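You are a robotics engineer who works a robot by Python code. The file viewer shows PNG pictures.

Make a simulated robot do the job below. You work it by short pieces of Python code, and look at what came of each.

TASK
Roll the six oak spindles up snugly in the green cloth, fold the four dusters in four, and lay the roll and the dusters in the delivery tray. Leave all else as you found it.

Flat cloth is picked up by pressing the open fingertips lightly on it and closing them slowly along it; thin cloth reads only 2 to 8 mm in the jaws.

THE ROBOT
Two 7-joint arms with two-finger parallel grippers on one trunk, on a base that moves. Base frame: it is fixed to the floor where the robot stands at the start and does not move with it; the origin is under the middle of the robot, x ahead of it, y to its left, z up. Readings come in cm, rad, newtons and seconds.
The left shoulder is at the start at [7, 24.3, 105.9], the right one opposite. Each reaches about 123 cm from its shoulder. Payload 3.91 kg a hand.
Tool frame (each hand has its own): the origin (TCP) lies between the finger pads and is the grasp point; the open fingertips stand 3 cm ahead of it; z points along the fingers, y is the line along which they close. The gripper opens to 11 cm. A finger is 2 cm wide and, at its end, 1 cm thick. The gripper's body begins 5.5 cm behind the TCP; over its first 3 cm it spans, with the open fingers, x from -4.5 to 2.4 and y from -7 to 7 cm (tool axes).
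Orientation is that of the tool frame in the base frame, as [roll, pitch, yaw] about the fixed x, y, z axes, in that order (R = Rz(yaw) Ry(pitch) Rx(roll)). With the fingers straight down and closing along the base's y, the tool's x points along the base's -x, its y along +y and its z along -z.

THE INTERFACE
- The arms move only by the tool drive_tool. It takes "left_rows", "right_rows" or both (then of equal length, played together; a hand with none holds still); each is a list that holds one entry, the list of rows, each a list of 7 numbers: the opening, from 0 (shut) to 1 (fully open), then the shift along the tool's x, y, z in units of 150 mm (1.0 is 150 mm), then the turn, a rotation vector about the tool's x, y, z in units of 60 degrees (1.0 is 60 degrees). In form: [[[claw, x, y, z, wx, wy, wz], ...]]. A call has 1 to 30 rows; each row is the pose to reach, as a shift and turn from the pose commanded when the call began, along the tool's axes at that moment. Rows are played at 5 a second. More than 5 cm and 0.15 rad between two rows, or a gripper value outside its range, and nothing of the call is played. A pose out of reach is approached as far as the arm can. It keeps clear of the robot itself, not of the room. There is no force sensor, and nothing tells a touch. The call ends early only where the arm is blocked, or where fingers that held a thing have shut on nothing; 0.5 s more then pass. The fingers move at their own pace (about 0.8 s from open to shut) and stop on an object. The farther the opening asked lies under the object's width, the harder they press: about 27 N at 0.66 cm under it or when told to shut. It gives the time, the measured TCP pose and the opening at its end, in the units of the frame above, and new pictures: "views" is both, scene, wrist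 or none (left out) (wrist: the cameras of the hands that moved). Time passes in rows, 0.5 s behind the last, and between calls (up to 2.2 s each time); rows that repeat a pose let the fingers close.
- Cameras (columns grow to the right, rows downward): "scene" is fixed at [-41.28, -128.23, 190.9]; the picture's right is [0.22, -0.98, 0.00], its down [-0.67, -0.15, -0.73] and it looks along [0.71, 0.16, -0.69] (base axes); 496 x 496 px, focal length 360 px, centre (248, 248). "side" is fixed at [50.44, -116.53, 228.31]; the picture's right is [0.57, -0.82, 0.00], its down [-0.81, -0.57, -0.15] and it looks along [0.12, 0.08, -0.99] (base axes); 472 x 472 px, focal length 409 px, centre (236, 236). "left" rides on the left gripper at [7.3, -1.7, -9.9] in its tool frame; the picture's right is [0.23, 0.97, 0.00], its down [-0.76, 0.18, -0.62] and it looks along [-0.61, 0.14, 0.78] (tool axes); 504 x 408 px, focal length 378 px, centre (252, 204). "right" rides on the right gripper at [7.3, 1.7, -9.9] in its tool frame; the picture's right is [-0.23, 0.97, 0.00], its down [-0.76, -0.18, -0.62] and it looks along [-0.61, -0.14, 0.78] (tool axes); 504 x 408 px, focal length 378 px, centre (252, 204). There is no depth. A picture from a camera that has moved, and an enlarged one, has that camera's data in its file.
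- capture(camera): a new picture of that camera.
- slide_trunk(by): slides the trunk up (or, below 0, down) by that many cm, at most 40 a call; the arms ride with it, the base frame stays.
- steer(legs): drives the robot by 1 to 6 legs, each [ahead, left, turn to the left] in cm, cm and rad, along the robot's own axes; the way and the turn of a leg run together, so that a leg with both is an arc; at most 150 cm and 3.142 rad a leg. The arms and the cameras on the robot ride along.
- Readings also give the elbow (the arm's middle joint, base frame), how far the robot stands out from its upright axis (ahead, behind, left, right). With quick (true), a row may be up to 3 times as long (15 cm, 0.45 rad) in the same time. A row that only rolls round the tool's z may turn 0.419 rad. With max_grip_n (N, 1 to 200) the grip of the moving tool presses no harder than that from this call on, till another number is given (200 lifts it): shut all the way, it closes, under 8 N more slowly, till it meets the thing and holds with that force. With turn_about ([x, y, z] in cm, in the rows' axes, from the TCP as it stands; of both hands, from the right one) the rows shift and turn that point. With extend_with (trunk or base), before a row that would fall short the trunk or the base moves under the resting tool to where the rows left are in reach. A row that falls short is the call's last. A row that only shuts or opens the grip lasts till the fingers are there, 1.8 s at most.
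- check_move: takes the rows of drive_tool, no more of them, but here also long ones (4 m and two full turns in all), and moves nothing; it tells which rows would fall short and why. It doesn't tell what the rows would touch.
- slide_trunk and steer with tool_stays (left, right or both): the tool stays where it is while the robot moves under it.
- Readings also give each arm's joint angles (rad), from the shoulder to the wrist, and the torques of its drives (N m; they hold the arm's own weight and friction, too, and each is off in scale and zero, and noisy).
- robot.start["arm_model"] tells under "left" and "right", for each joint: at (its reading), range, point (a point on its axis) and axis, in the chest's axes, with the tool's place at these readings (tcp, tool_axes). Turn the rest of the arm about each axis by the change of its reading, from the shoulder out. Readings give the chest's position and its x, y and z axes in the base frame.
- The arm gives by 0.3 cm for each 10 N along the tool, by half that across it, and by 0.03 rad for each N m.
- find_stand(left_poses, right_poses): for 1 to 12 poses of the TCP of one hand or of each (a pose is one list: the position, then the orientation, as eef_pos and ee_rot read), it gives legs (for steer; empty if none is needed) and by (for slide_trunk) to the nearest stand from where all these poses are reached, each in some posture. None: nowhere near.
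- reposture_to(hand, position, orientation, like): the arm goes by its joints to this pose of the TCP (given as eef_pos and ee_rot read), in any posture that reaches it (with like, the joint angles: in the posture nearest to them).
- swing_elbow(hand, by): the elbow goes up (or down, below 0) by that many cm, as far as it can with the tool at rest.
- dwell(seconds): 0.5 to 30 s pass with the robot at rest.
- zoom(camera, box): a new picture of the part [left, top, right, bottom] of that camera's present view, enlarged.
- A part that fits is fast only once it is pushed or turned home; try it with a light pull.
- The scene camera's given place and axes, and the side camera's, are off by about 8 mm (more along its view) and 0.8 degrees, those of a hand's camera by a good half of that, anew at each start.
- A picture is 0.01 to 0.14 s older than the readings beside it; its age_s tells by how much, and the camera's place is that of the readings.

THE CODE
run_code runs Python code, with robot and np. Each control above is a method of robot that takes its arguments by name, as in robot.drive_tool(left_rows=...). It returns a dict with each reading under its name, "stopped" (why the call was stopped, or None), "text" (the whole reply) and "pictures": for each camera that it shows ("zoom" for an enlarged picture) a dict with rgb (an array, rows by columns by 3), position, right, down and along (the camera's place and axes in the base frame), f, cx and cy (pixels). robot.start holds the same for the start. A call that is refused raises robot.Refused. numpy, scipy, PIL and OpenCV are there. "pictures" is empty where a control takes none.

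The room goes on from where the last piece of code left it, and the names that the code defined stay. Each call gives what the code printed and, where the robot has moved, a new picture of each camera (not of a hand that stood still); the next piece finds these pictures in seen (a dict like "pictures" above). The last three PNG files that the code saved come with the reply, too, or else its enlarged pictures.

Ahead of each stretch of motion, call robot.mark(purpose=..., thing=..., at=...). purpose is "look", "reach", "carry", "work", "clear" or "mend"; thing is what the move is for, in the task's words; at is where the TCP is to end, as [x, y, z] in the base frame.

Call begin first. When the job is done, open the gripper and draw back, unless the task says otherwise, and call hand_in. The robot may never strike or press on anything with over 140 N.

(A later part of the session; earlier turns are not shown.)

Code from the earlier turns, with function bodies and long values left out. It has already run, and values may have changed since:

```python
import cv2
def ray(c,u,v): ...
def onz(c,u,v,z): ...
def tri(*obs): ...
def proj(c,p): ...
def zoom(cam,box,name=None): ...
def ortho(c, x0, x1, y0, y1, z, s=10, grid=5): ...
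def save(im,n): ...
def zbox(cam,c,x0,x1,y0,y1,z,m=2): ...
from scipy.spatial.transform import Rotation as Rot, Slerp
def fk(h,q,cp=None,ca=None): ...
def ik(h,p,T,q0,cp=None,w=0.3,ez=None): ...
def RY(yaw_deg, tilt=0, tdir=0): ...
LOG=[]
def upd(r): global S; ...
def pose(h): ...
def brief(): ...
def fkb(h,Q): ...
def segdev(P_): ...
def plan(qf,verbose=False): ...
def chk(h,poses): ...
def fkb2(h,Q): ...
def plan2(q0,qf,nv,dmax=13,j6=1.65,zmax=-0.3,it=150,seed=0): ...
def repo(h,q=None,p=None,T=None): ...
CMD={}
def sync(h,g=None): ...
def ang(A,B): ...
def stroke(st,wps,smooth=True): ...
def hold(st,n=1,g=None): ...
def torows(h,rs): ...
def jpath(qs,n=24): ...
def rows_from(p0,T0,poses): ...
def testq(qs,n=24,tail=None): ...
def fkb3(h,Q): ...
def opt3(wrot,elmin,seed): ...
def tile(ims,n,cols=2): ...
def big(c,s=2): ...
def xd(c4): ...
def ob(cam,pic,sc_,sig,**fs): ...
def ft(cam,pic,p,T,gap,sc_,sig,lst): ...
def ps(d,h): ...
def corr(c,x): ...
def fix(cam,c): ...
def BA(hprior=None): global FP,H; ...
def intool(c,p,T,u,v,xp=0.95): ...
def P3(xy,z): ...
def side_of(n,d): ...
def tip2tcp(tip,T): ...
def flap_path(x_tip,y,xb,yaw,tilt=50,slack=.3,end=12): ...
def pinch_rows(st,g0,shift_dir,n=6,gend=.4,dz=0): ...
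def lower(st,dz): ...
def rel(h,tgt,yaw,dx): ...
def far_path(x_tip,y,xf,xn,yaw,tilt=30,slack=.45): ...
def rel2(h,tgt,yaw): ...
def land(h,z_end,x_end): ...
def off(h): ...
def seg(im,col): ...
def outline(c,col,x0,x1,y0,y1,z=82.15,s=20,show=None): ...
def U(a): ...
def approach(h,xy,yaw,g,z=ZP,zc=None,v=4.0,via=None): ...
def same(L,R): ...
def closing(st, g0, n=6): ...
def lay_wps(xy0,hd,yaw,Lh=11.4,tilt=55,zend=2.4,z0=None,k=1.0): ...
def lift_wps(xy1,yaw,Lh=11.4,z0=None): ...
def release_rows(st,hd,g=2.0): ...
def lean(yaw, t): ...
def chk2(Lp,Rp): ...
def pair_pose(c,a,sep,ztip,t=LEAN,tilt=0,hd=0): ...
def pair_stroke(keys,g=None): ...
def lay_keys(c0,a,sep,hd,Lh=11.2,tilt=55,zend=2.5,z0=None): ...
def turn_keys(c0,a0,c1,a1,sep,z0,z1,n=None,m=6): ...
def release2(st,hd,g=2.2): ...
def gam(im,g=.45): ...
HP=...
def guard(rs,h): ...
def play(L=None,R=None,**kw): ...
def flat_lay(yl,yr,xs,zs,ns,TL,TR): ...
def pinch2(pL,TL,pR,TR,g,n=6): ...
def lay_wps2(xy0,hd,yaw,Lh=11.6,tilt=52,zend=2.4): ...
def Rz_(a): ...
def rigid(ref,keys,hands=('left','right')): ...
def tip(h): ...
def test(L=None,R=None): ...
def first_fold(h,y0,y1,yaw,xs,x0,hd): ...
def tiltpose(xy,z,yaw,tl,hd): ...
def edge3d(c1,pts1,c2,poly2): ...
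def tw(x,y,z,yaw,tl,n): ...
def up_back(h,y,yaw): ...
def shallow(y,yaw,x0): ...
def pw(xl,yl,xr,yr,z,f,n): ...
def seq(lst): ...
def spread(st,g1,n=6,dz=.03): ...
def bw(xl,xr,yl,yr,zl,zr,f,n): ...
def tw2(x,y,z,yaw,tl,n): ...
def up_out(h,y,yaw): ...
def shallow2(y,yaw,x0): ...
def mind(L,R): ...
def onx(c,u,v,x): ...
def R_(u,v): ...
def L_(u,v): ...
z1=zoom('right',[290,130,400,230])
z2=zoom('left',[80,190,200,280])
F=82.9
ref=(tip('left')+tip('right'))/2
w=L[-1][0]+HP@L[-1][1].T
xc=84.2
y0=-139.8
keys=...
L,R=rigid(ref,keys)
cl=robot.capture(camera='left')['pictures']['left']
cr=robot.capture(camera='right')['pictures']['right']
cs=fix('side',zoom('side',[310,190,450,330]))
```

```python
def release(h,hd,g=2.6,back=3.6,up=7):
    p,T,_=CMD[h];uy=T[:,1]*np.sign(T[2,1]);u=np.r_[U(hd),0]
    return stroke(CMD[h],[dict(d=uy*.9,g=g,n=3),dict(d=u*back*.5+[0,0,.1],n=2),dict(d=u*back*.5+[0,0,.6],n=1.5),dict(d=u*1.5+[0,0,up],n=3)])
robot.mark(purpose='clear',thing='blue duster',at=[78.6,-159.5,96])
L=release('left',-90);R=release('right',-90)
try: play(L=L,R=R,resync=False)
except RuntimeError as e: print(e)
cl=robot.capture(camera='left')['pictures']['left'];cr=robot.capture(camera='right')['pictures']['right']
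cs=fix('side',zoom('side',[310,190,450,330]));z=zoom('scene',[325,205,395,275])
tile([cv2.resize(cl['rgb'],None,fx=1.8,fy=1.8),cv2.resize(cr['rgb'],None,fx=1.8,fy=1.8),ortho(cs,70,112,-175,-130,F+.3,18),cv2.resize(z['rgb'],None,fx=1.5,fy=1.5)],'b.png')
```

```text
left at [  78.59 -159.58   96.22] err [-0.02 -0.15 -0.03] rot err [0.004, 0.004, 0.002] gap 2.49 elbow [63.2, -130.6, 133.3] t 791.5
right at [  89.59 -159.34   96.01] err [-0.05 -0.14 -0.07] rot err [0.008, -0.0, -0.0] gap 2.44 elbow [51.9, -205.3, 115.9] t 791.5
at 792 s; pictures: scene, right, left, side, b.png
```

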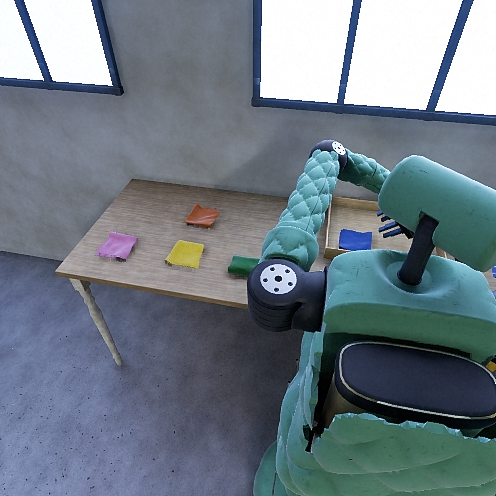

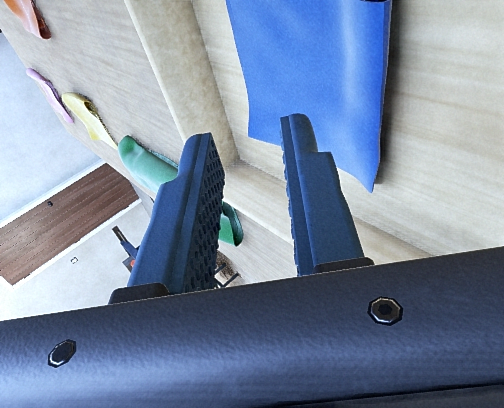

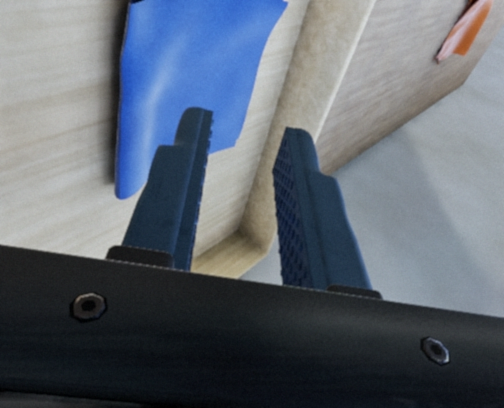

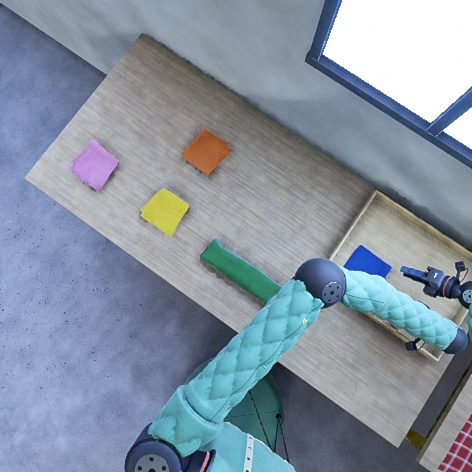

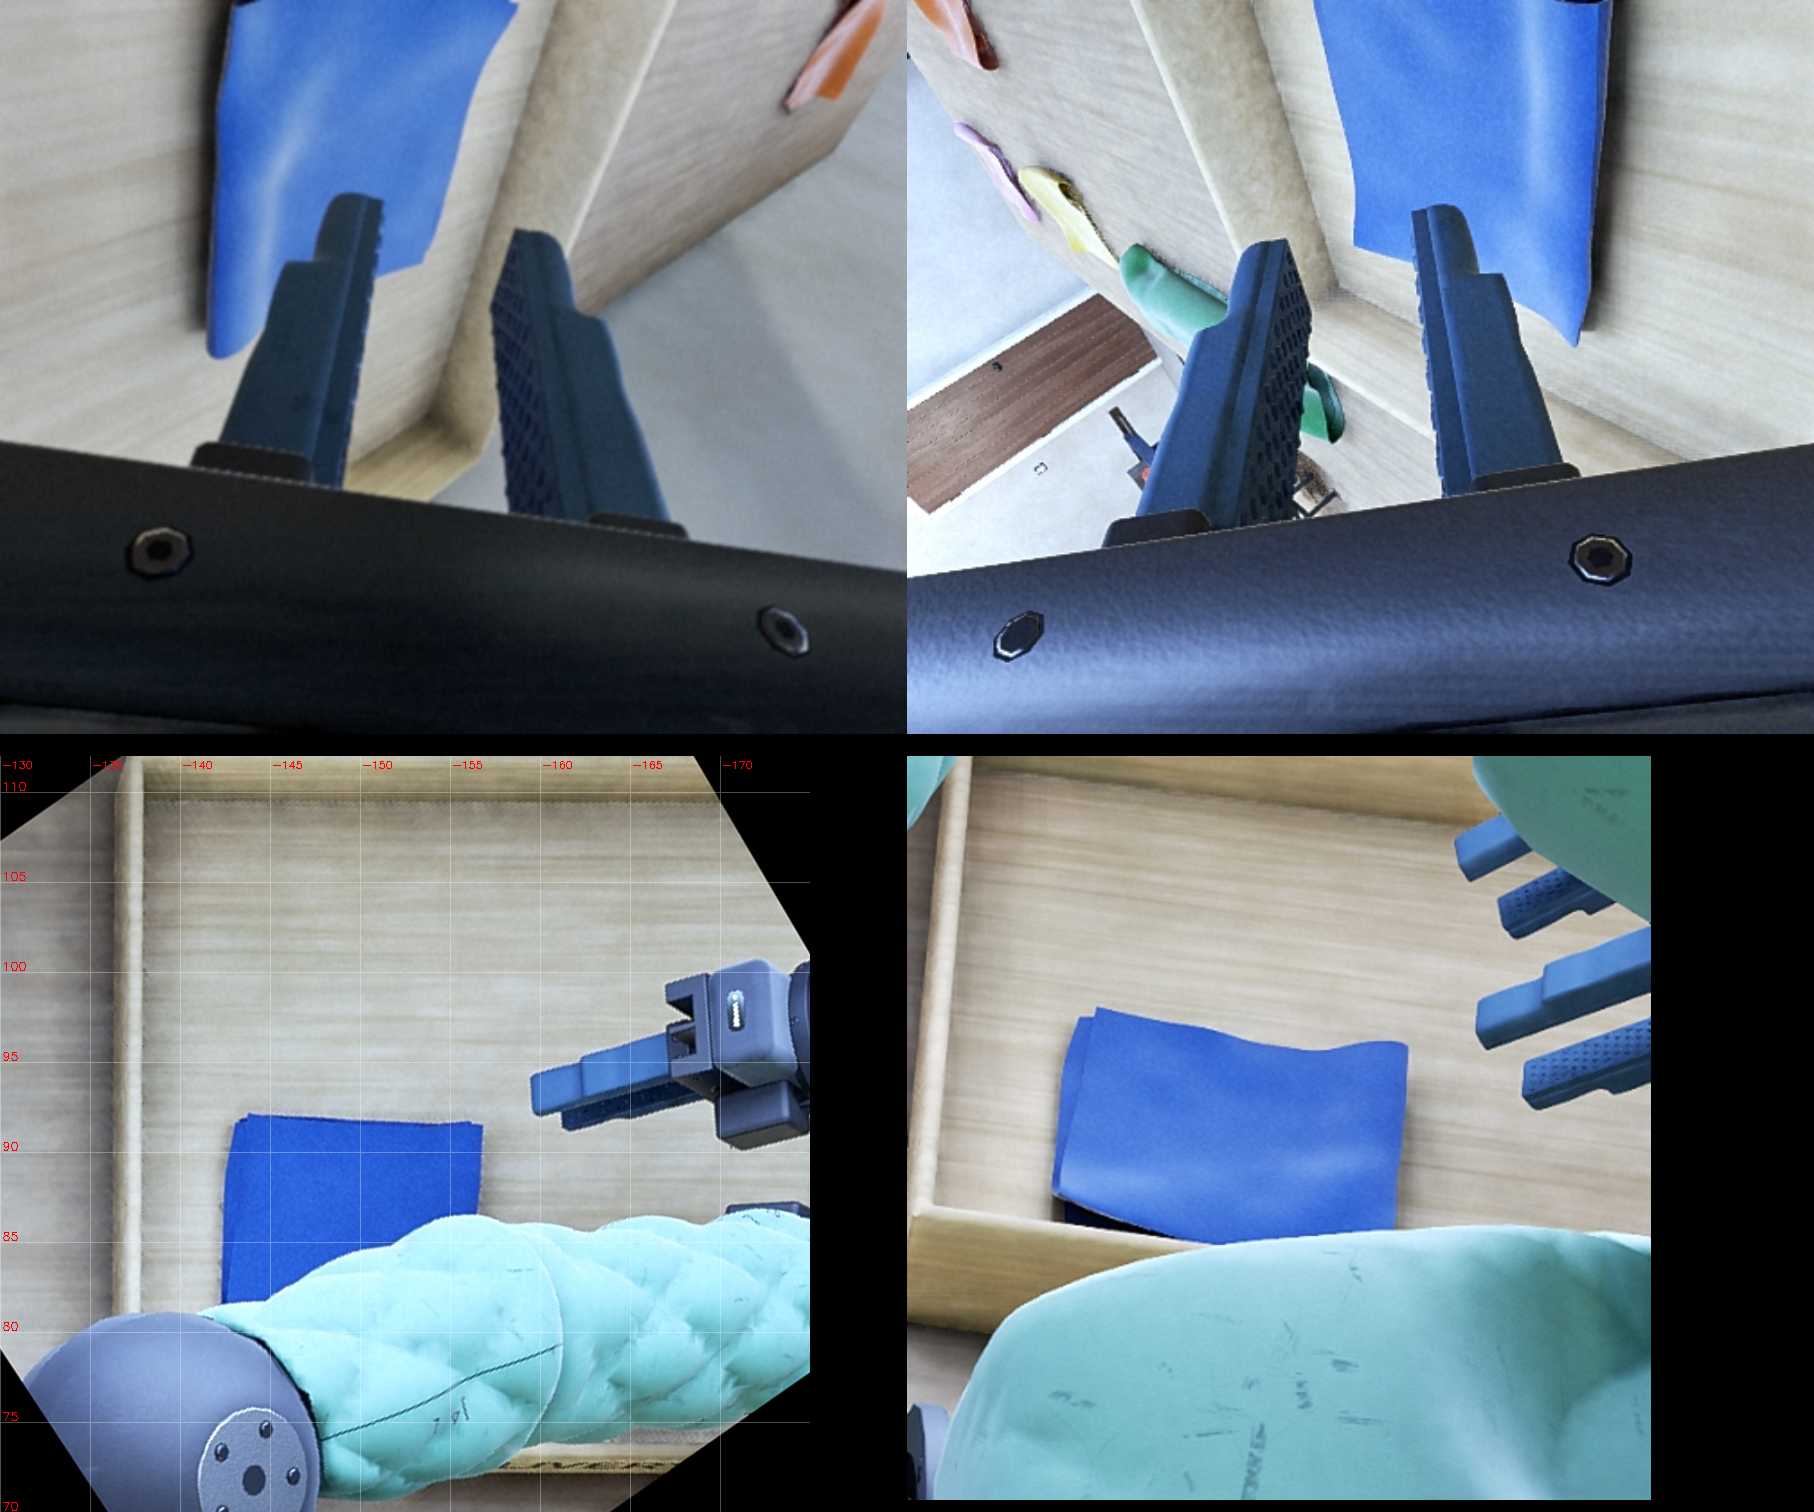

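```python
for i,l in enumerate(LOG):
    if 'left_finger_gap' in l and 5.2<l['left_finger_gap']<10 and 5.2<l['right_finger_gap']<10 and l['left_eef_pos'][1]<-95:
        print(i,l['time_s'],l['left_eef_pos'],l['left_ee_rot'],l['left_finger_gap'],l['right_eef_pos'],l['right_ee_rot'],l['right_finger_gap'])
cs=fix('side',zoom('side',[180,215,310,345]));save(ortho(cs,45,75,-138,-92,85.5,24),'a.png')
```

```text
44 158.6 [63.66, -103.83, 85.71] [3.133, 0.002, 1.555] 5.71 [63.29, -124.75, 85.58] [-3.14, 0.0, -1.592] 5.74
45 165.8 [70.14, -103.77, 96.51] [3.14, -0.002, 1.553] 5.71 [69.84, -124.76, 96.55] [3.142, -0.003, -1.587] 5.74
46 176.9 [59.42, -103.79, 86.89] [3.105, -0.002, 1.552] 5.6 [59.16, -124.73, 86.79] [-3.108, 0.0, -1.587] 5.68
47 185.8 [59.37, -103.83, 94.94] [3.136, -0.002, 1.55] 8.55 [59.08, -124.72, 94.91] [3.142, 0.0, -1.588] 8.58
at 792 s; pictures: a.png
```

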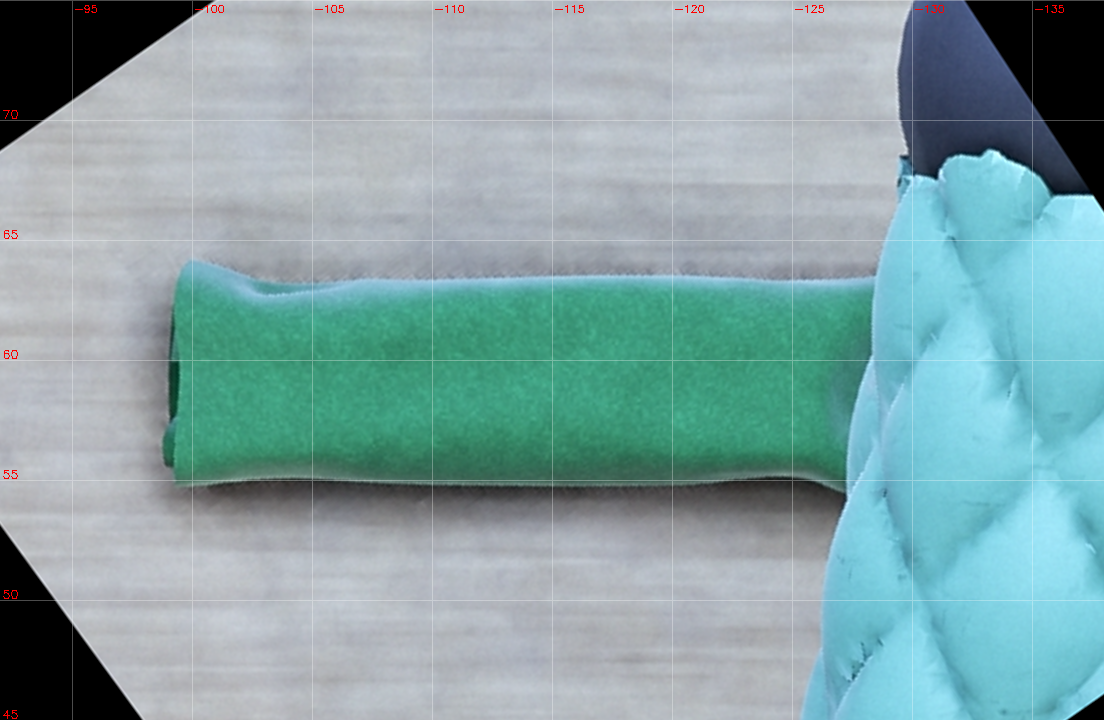

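```python
TLr=RY(89);TRr=RY(-91)
L=stroke(CMD['left'],[dict(p=[75,-152,100],T=RY(165,30,-90),g=4,n=4),dict(p=[62,-115,101],T=RY(105,4,-90),g=9,n=10),dict(p=[59.35,-103.8,97.5],T=TLr,g=10.4,n=4)])
R=stroke(CMD['right'],[dict(p=[87,-156,100],T=RY(-15,30,-90),g=4,n=4),dict(p=[66,-133,101],T=RY(-75,4,-90),g=9,n=10),dict(p=[59.15,-124.75,97.5],T=TRr,g=10.4,n=4)])
print(mind(L,R));test(L,R)
```

```text
3.0526846142672905
left 20 rows; max step 3.92 0.113
right 20 rows; max step 3.12 0.113
every row is in reach
at 792 s; pictures: scene, side
```

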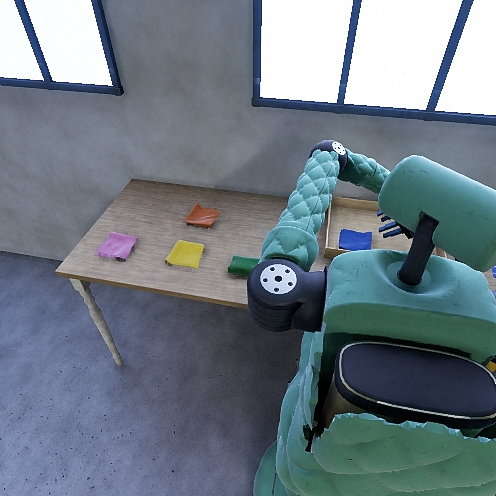

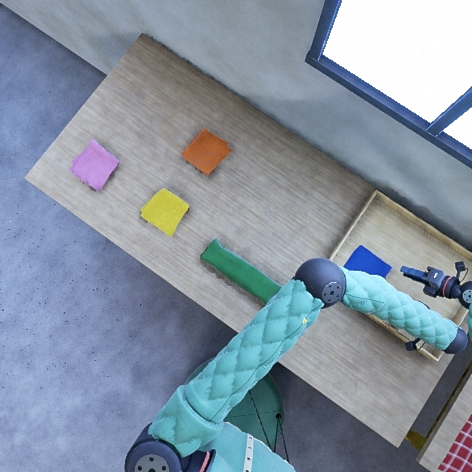

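```python
robot.mark(purpose='reach',thing='roll of spindles',at=[59.35,-103.8,85.6])
try: play(L=L,R=R,resync=False)
except RuntimeError as e: print(e)
cl=robot.capture(camera='left')['pictures']['left'];cr=robot.capture(camera='right')['pictures']['right']
cs=fix('side',zoom('side',[310,190,450,330]));z=zoom('scene',[215,225,325,315])
tile([cv2.resize(cl['rgb'],None,fx=1.8,fy=1.8),cv2.resize(cr['rgb'],None,fx=1.8,fy=1.8),ortho(cs,70,112,-175,-130,F+.3,18),cv2.resize(z['rgb'],None,fx=1.5,fy=1.5)],'b.png')
```

```text
left at [  59.36 -103.9    97.57] err [ 0.01 -0.1   0.07] rot err [0.004, -0.002, 0.004] gap 10.41 elbow [23.7, -70.6, 129.7] t 796.7
right at [  59.17 -124.92   97.49] err [ 0.02 -0.17 -0.01] rot err [0.005, -0.004, -0.002] gap 10.44 elbow [65.1, -172.7, 132.6] t 796.7
at 797 s; pictures: scene, right, left, side, b.png
```

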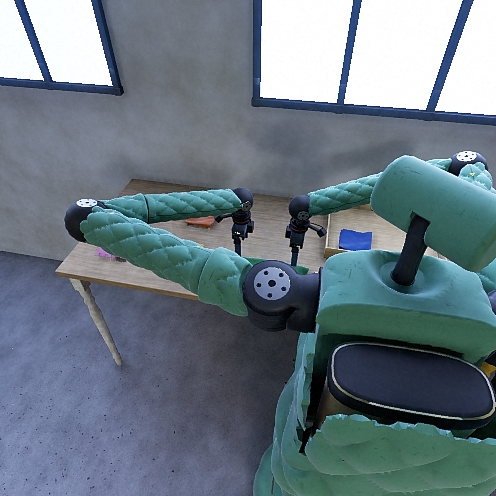

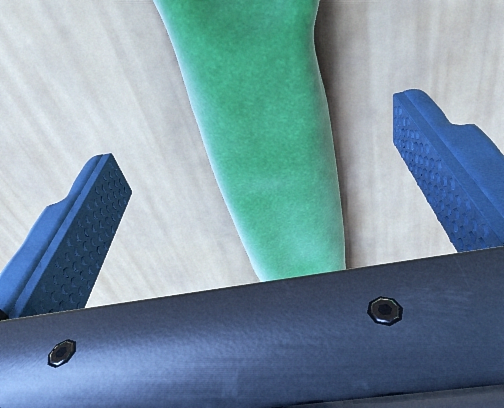

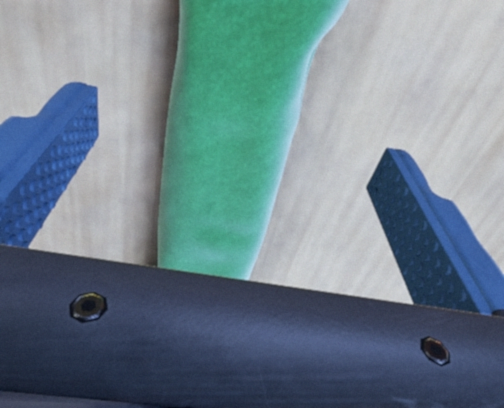

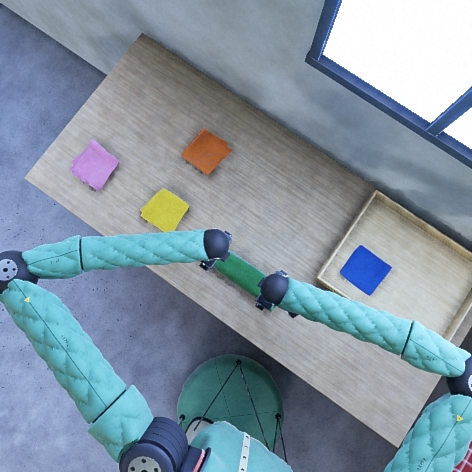

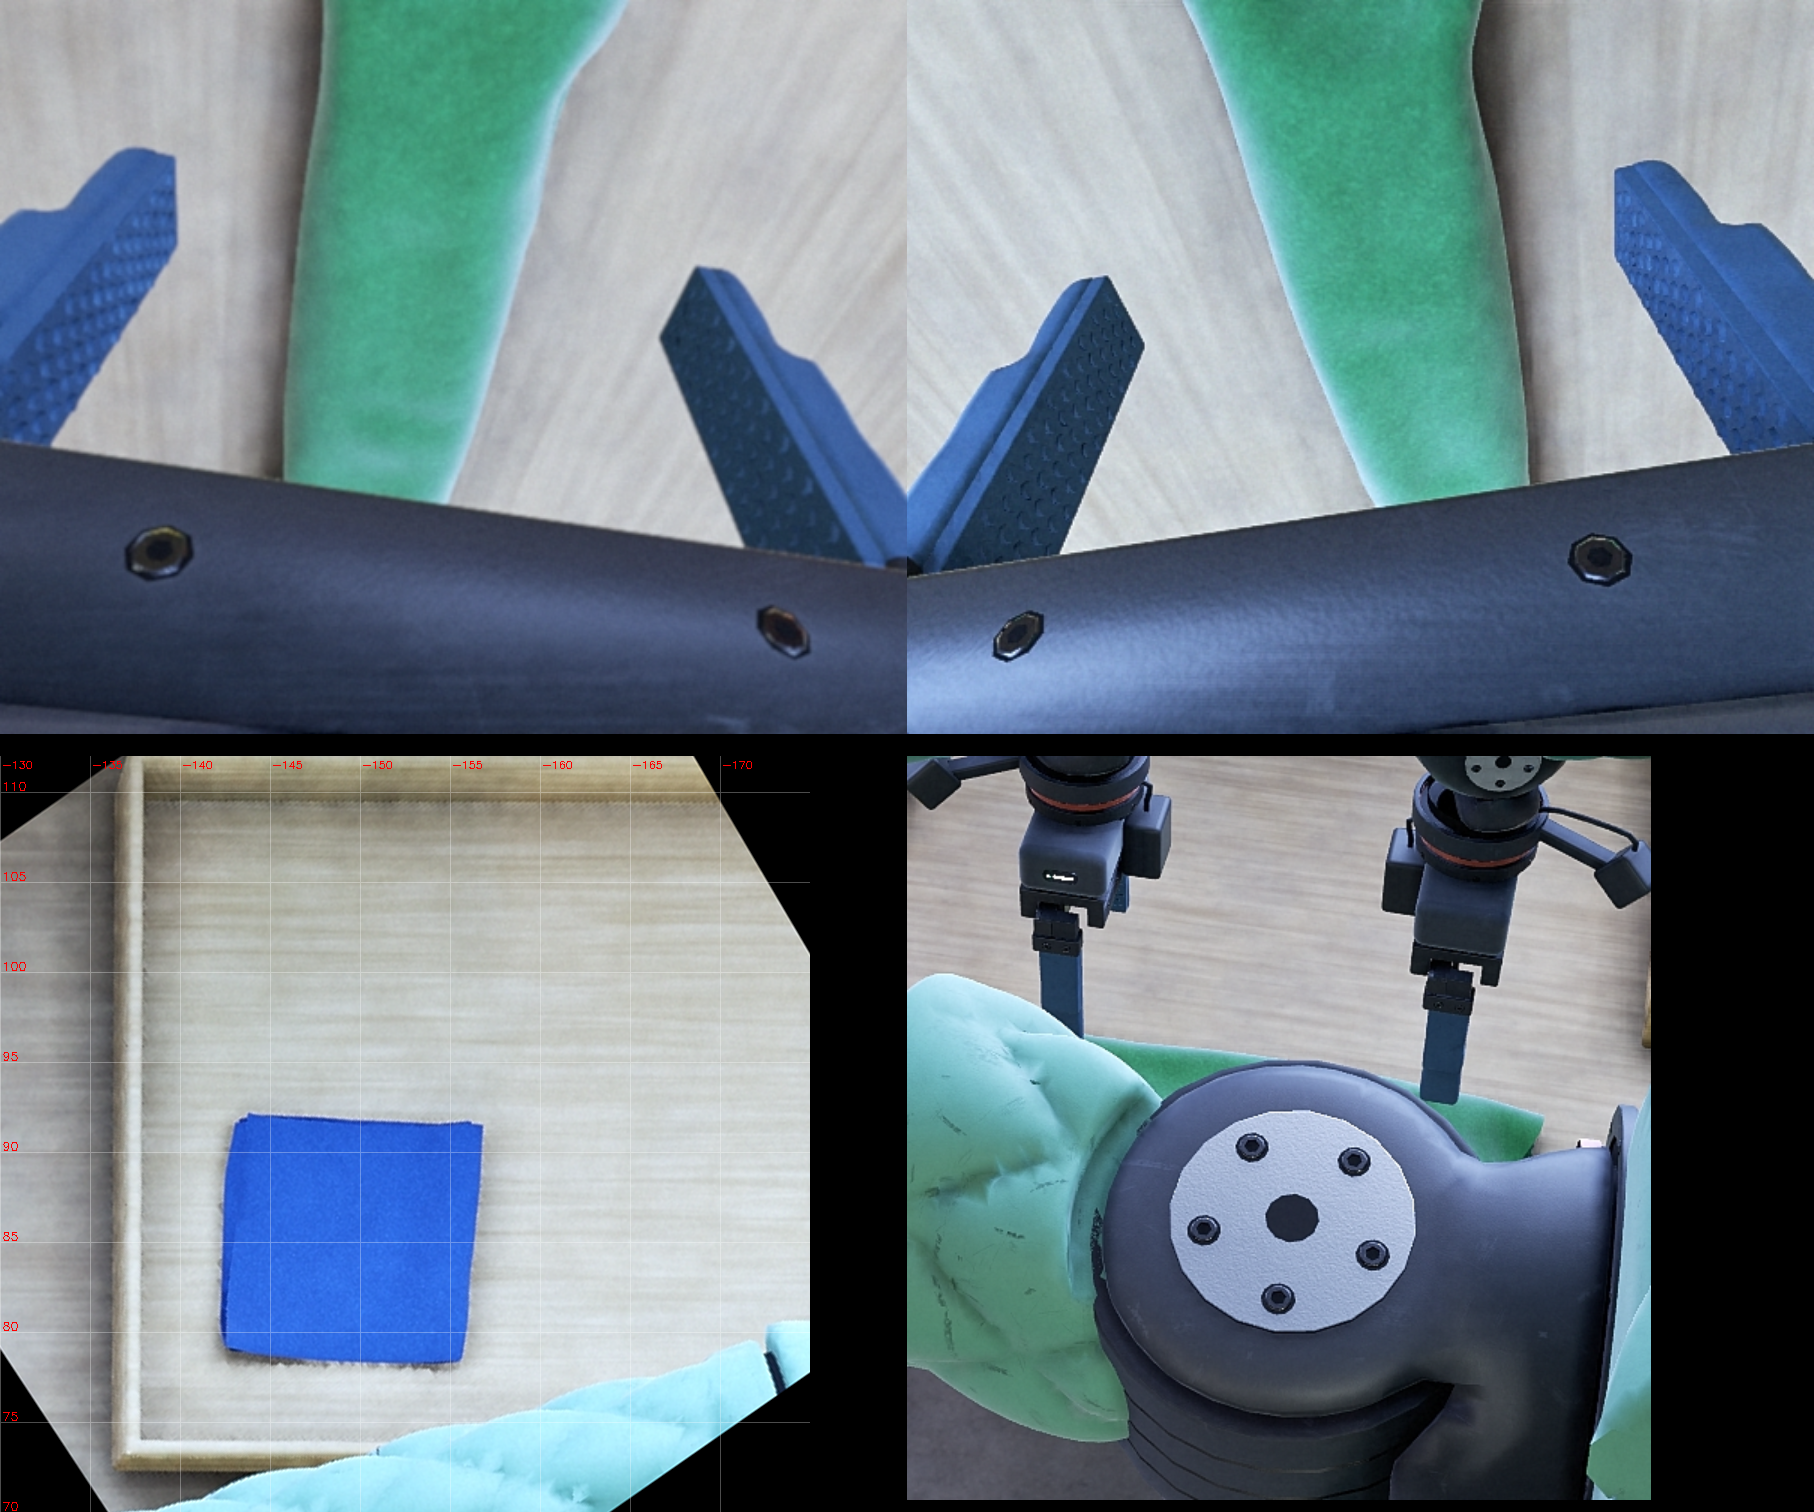

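```python
for z in(84.5,85.5):
    print(z,'L',[onz(cl,*L_(u,v),z)[:2].round(1).tolist() for u,v in((324,30),(603,30),(318,110),(555,110),(305,200),(541,200),(288,350),(500,350),(284,470),(448,490))])
    print(z,'R',[onz(cr,*R_(u,v),z)[:2].round(1).tolist() for u,v in((1185,5),(1480,5),(1225,80),(1473,65),(1265,200),(1500,200),(1320,370),(1520,350),(1375,500),(1530,480))])
import glob,os
print(sorted(glob.glob('*.png'),key=os.path.getmtime)[-5:], len(glob.glob('*.png')))
```

```text
84.5 L [[55.0, -102.4], [63.4, -100.5], [55.0, -104.9], [62.7, -103.2], [54.9, -108.1], [63.2, -106.3], [54.7, -115.1], [63.5, -113.2], [55.0, -122.5], [63.2, -122.3]]
84.5 R [[63.6, -129.4], [55.0, -127.2], [63.2, -127.0], [55.4, -125.5], [63.4, -122.8], [55.1, -120.7], [63.7, -114.7], [55.1, -113.6], [63.4, -105.7], [55.5, -105.3]]
85.5 L [[55.1, -102.1], [63.2, -100.4], [55.2, -104.5], [62.5, -102.9], [55.0, -107.6], [62.9, -105.9], [54.8, -114.3], [63.2, -112.5], [55.1, -121.4], [62.9, -121.2]]
85.5 R [[63.3, -129.5], [55.1, -127.4], [63.0, -127.2], [55.5, -125.8], [63.1, -123.2], [55.2, -121.2], [63.4, -115.4], [55.2, -114.5], [63.1, -106.9], [55.6, -106.5]]
['h.png', 'o.png', 'c.png', 'a.png', 'b.png'] 6
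at 797 s; pictures: none, as the robot has not moved
```

```python
L=stroke(CMD['left'],[dict(p=[59.15,-103.9,89],v=3),dict(p=[59.15,-103.9,85.6],v=1.5)])
R=stroke(CMD['right'],[dict(p=[59.2,-124.7,89],v=3),dict(p=[59.2,-124.7,85.6],v=1.5)]);L,R=same(L,R)
try: play(L=L,R=R,resync=False)
except RuntimeError as e: print(e)
cl=robot.capture(camera='left')['pictures']['left'];cr=robot.capture(camera='right')['pictures']['right']
tile([gam(cv2.resize(cl['rgb'],None,fx=1.8,fy=1.8),.7),gam(cv2.resize(cr['rgb'],None,fx=1.8,fy=1.8),.7)],'b.png')
```

```text
left at [  59.15 -103.98   85.61] err [ 0.   -0.08  0.01] rot err [0.002, -0.002, 0.004] gap 10.41 elbow [27.1, -71.5, 126.4] t 798.8
right at [  59.19 -124.8    85.61] err [-0.01 -0.1   0.01] rot err [0.003, -0.0, -0.002] gap 10.44 elbow [65.3, -170.6, 125.4] t 798.8
at 799 s; pictures: scene, right, left, side, b.png
```

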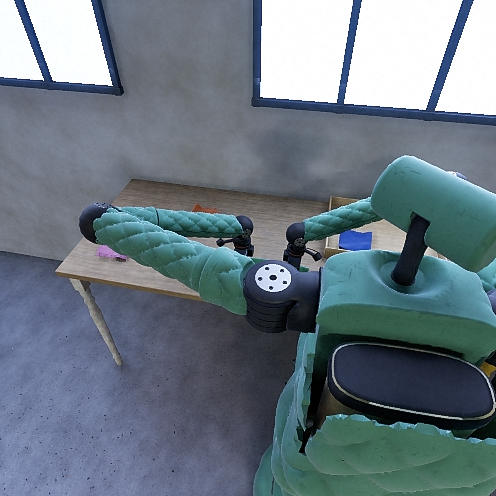

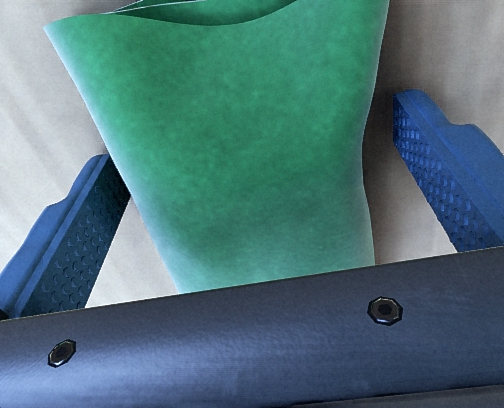

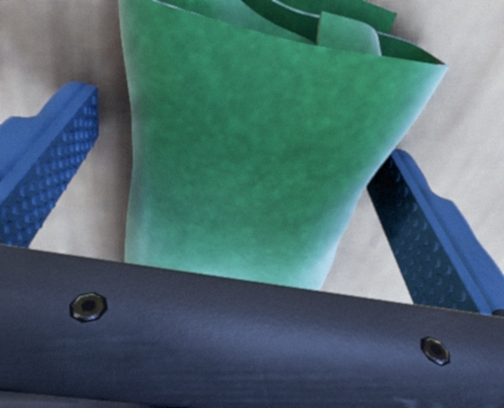

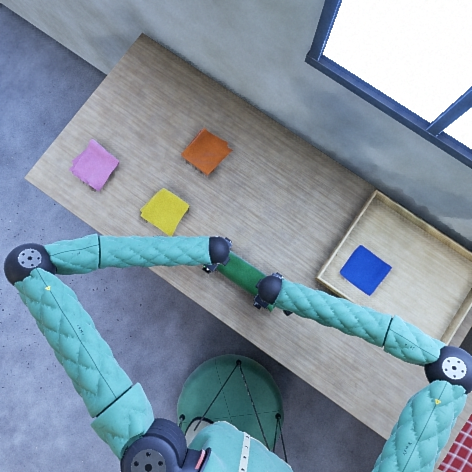

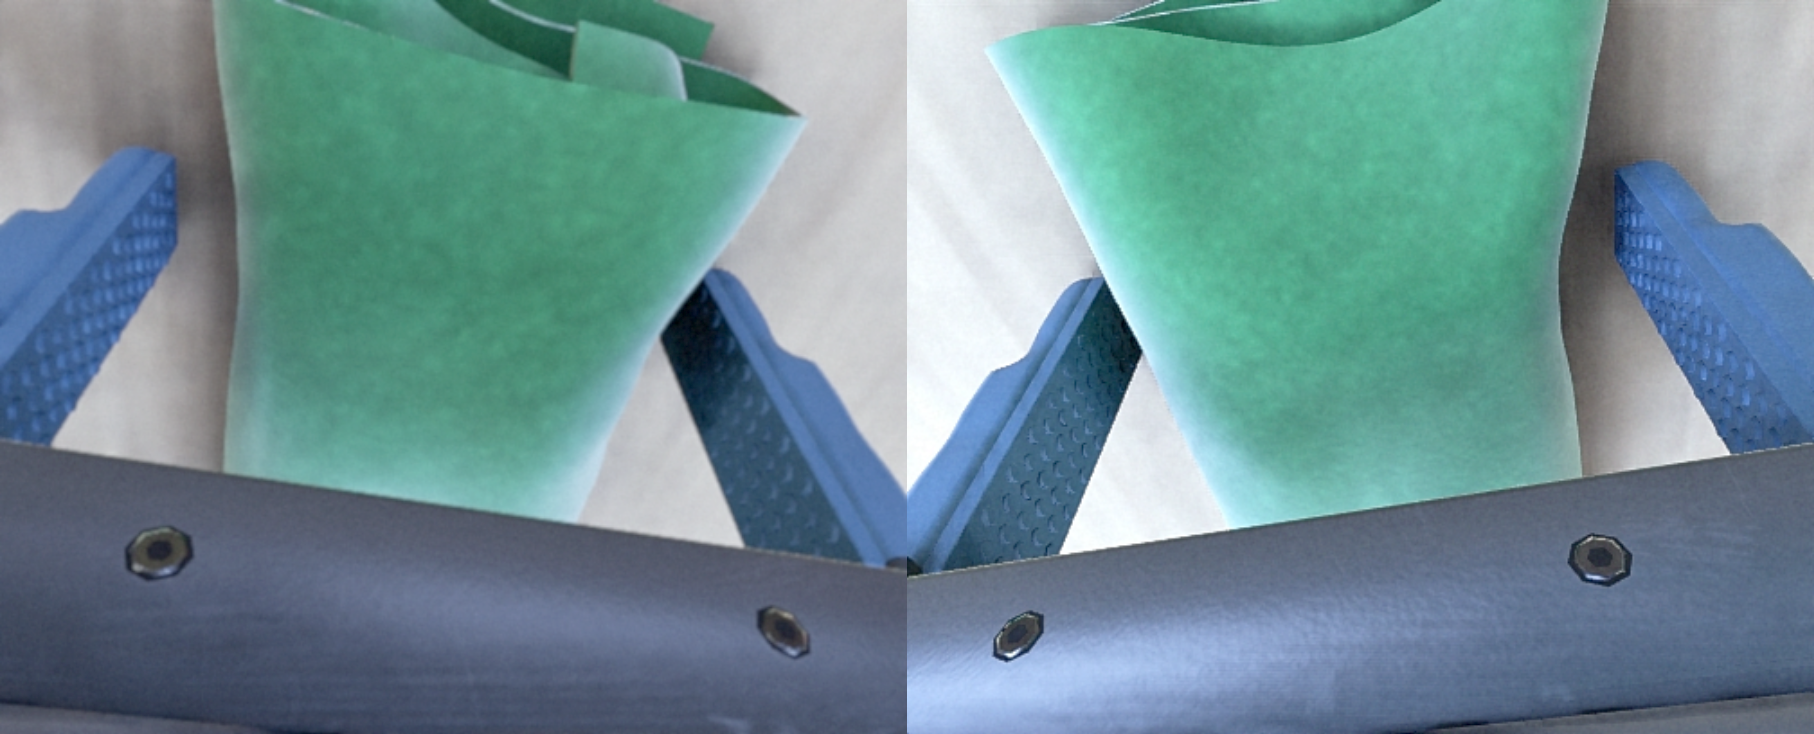

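```python
gs=list(np.linspace(9.6,6.2,6))+[5.7,5.3,4.9,4.9]
L=[(CMD['left'][0],TLr,g) for g in gs];R=[(CMD['right'][0],TRr,g) for g in gs]
try: play(L=L,R=R,resync=False)
except RuntimeError as e: print(e)
cl=robot.capture(camera='left')['pictures']['left'];cr=robot.capture(camera='right')['pictures']['right']
tile([gam(cv2.resize(cl['rgb'],None,fx=1.8,fy=1.8),.7),gam(cv2.resize(cr['rgb'],None,fx=1.8,fy=1.8),.7)],'b.png')
```

```text
left at [  59.54 -103.99   85.81] err [ 0.39 -0.09  0.21] rot err [-0.005, -0.006, 0.004] gap 5.68 elbow [26.9, -71.5, 126.4] t 807.6
right at [  59.5  -124.83   85.75] err [ 0.3  -0.13  0.15] rot err [0.005, -0.002, 0.0] gap 5.68 elbow [65.4, -170.8, 125.5] t 807.6
at 809 s; pictures: scene, right, left, side, b.png
```

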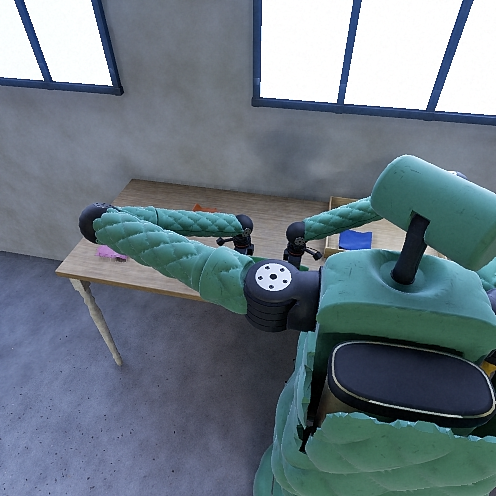

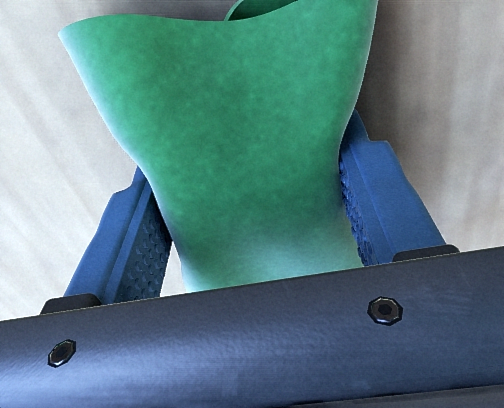

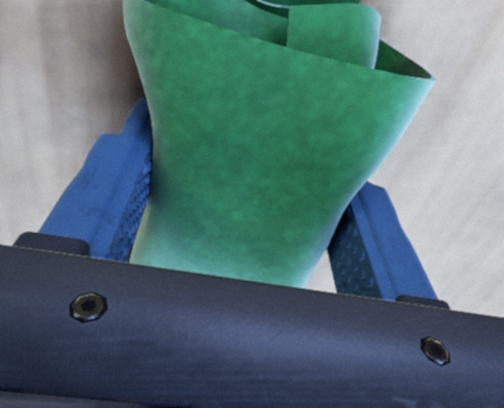

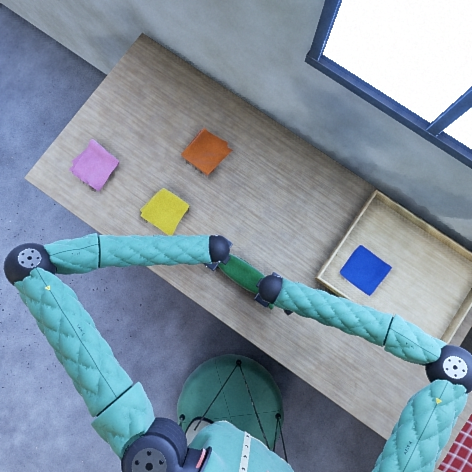

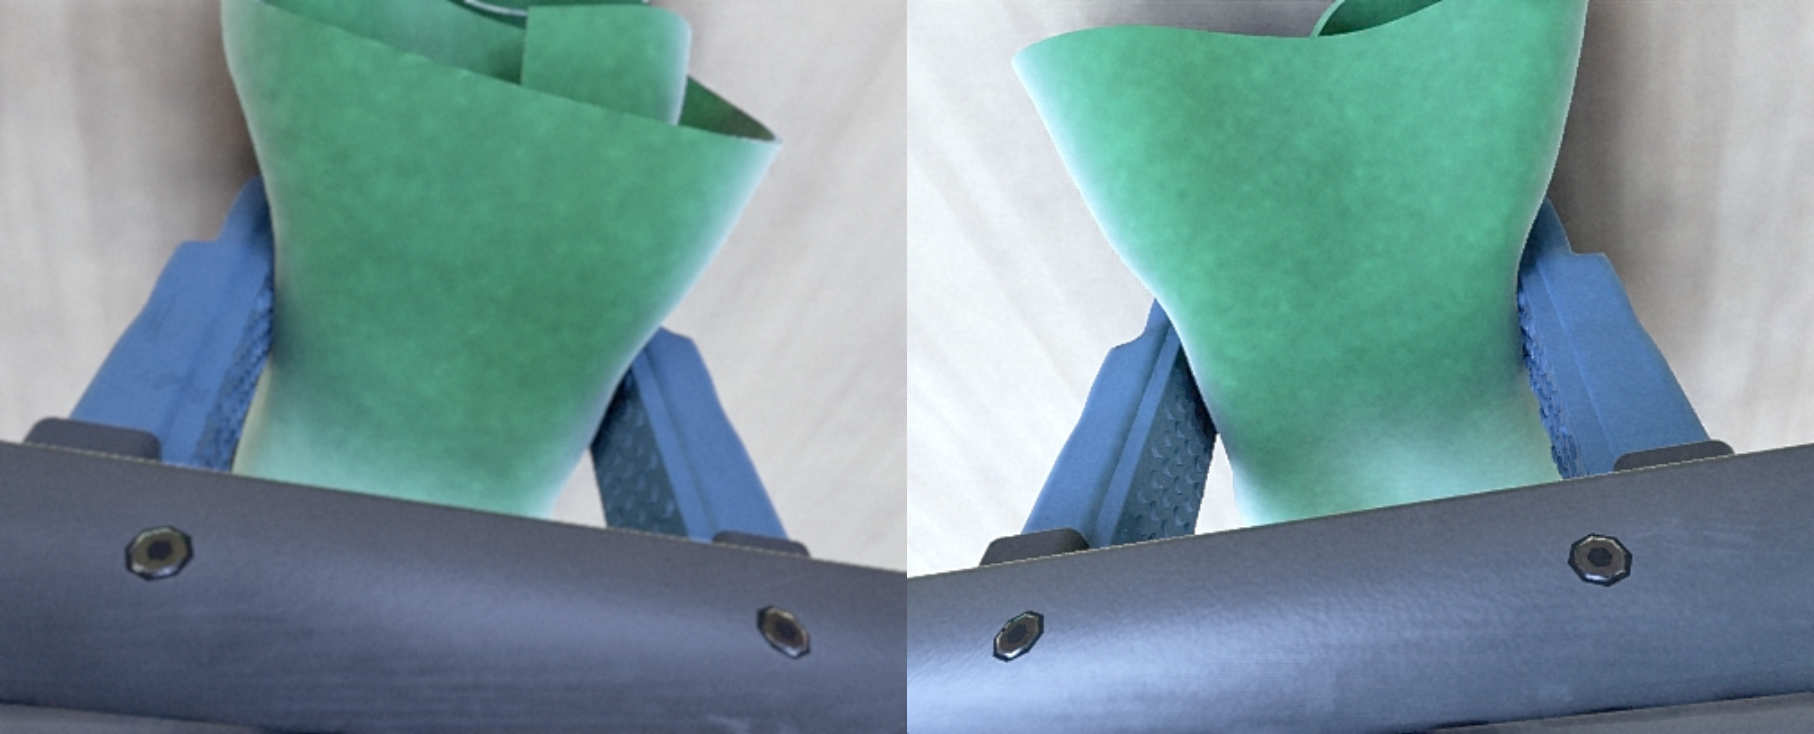

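```python
sync('left',4.9);sync('right',4.9)
ref=(CMD['left'][0]+CMD['right'][0])/2;d=CMD['right'][0]-CMD['left'][0];a0=np.degrees(np.arctan2(d[1],d[0]));print(ref,a0,np.linalg.norm(d))
dy=-0.7-a0
keys=[(ref+[0,0,1.2],0,0,0,2.5),(ref+[0,0,8],0,0,0,3.5),([61,-118,101],5,0,0,3.5),([78,-146,102.5],52,0,0,11),([89.5,-163.5,102.5],dy-4,0,0,8),([90.8,-166,102],dy,0,0,2.5)]
L,R=rigid(ref,keys)
print(mind(L,R));test(L,R);print(max(abs(np.linalg.norm(a[0]-b[0])-np.linalg.norm(d)) for a,b in zip(L,R)))
```

```text
[  59.52 -114.41   85.78] -90.10997257035169 20.84012475970334
9.634202828447696
left 33 rows; max step 3.11 0.075
right 33 rows; max step 3.11 0.075
every row is in reach
1.7284634221411856
at 809 s; pictures: scene, side
```

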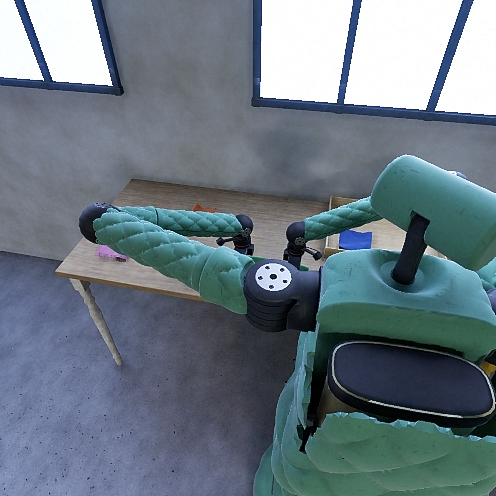

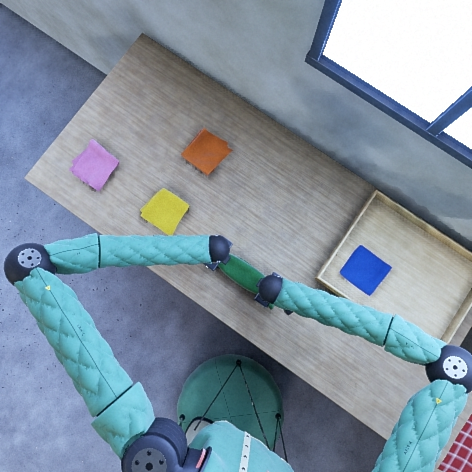

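```python
def rigid2(ref,keys,hands=('left','right')):
    ref=np.array(ref,float)
    W=[dict(p=np.array(xyz,float),T=Rot.from_rotvec(np.r_[U(hd+90),0]*np.radians(tl)).as_matrix()@Rz_(dy),n=n) for xyz,dy,tl,hd,n in keys]
    fr=stroke((ref,np.eye(3),0),W)
    return [[(p+M@(CMD[h][0]-ref),M@CMD[h][1],CMD[h][2]) for p,M,_ in fr] for h in hands]
robot.mark(purpose='carry',thing='roll of spindles',at=[80.4,-177,86.6])
L,R=rigid2(ref,[(ref+[0,0,1.2],0,0,0,2.5),(ref+[0,0,8],0,0,0,3.5),(ref+[0,0,14],0,0,0,3)])
try: play(L=L,R=R,resync=False)
except RuntimeError as e: print(e)
cl=robot.capture(camera='left')['pictures']['left'];cr=robot.capture(camera='right')['pictures']['right']
z=zoom('scene',[215,190,325,300])
tile([gam(cv2.resize(cl['rgb'],None,fx=1.8,fy=1.8),.7),gam(cv2.resize(cr['rgb'],None,fx=1.8,fy=1.8),.7),cv2.resize(z['rgb'],None,fx=1.5,fy=1.5)],'b.png')
```

```text
left at [  59.25 -103.96   99.6 ] err [-0.29  0.03 -0.21] rot err [0.001, 0.009, -0.005] gap 5.63 elbow [23.0, -70.3, 128.9] t 811.7
right at [  59.2  -124.78   99.56] err [-0.3   0.05 -0.19] rot err [-0.003, 0.008, -0.002] gap 5.71 elbow [65.0, -172.9, 133.7] t 811.7
at 814 s; pictures: scene, right, left, side, b.png
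```

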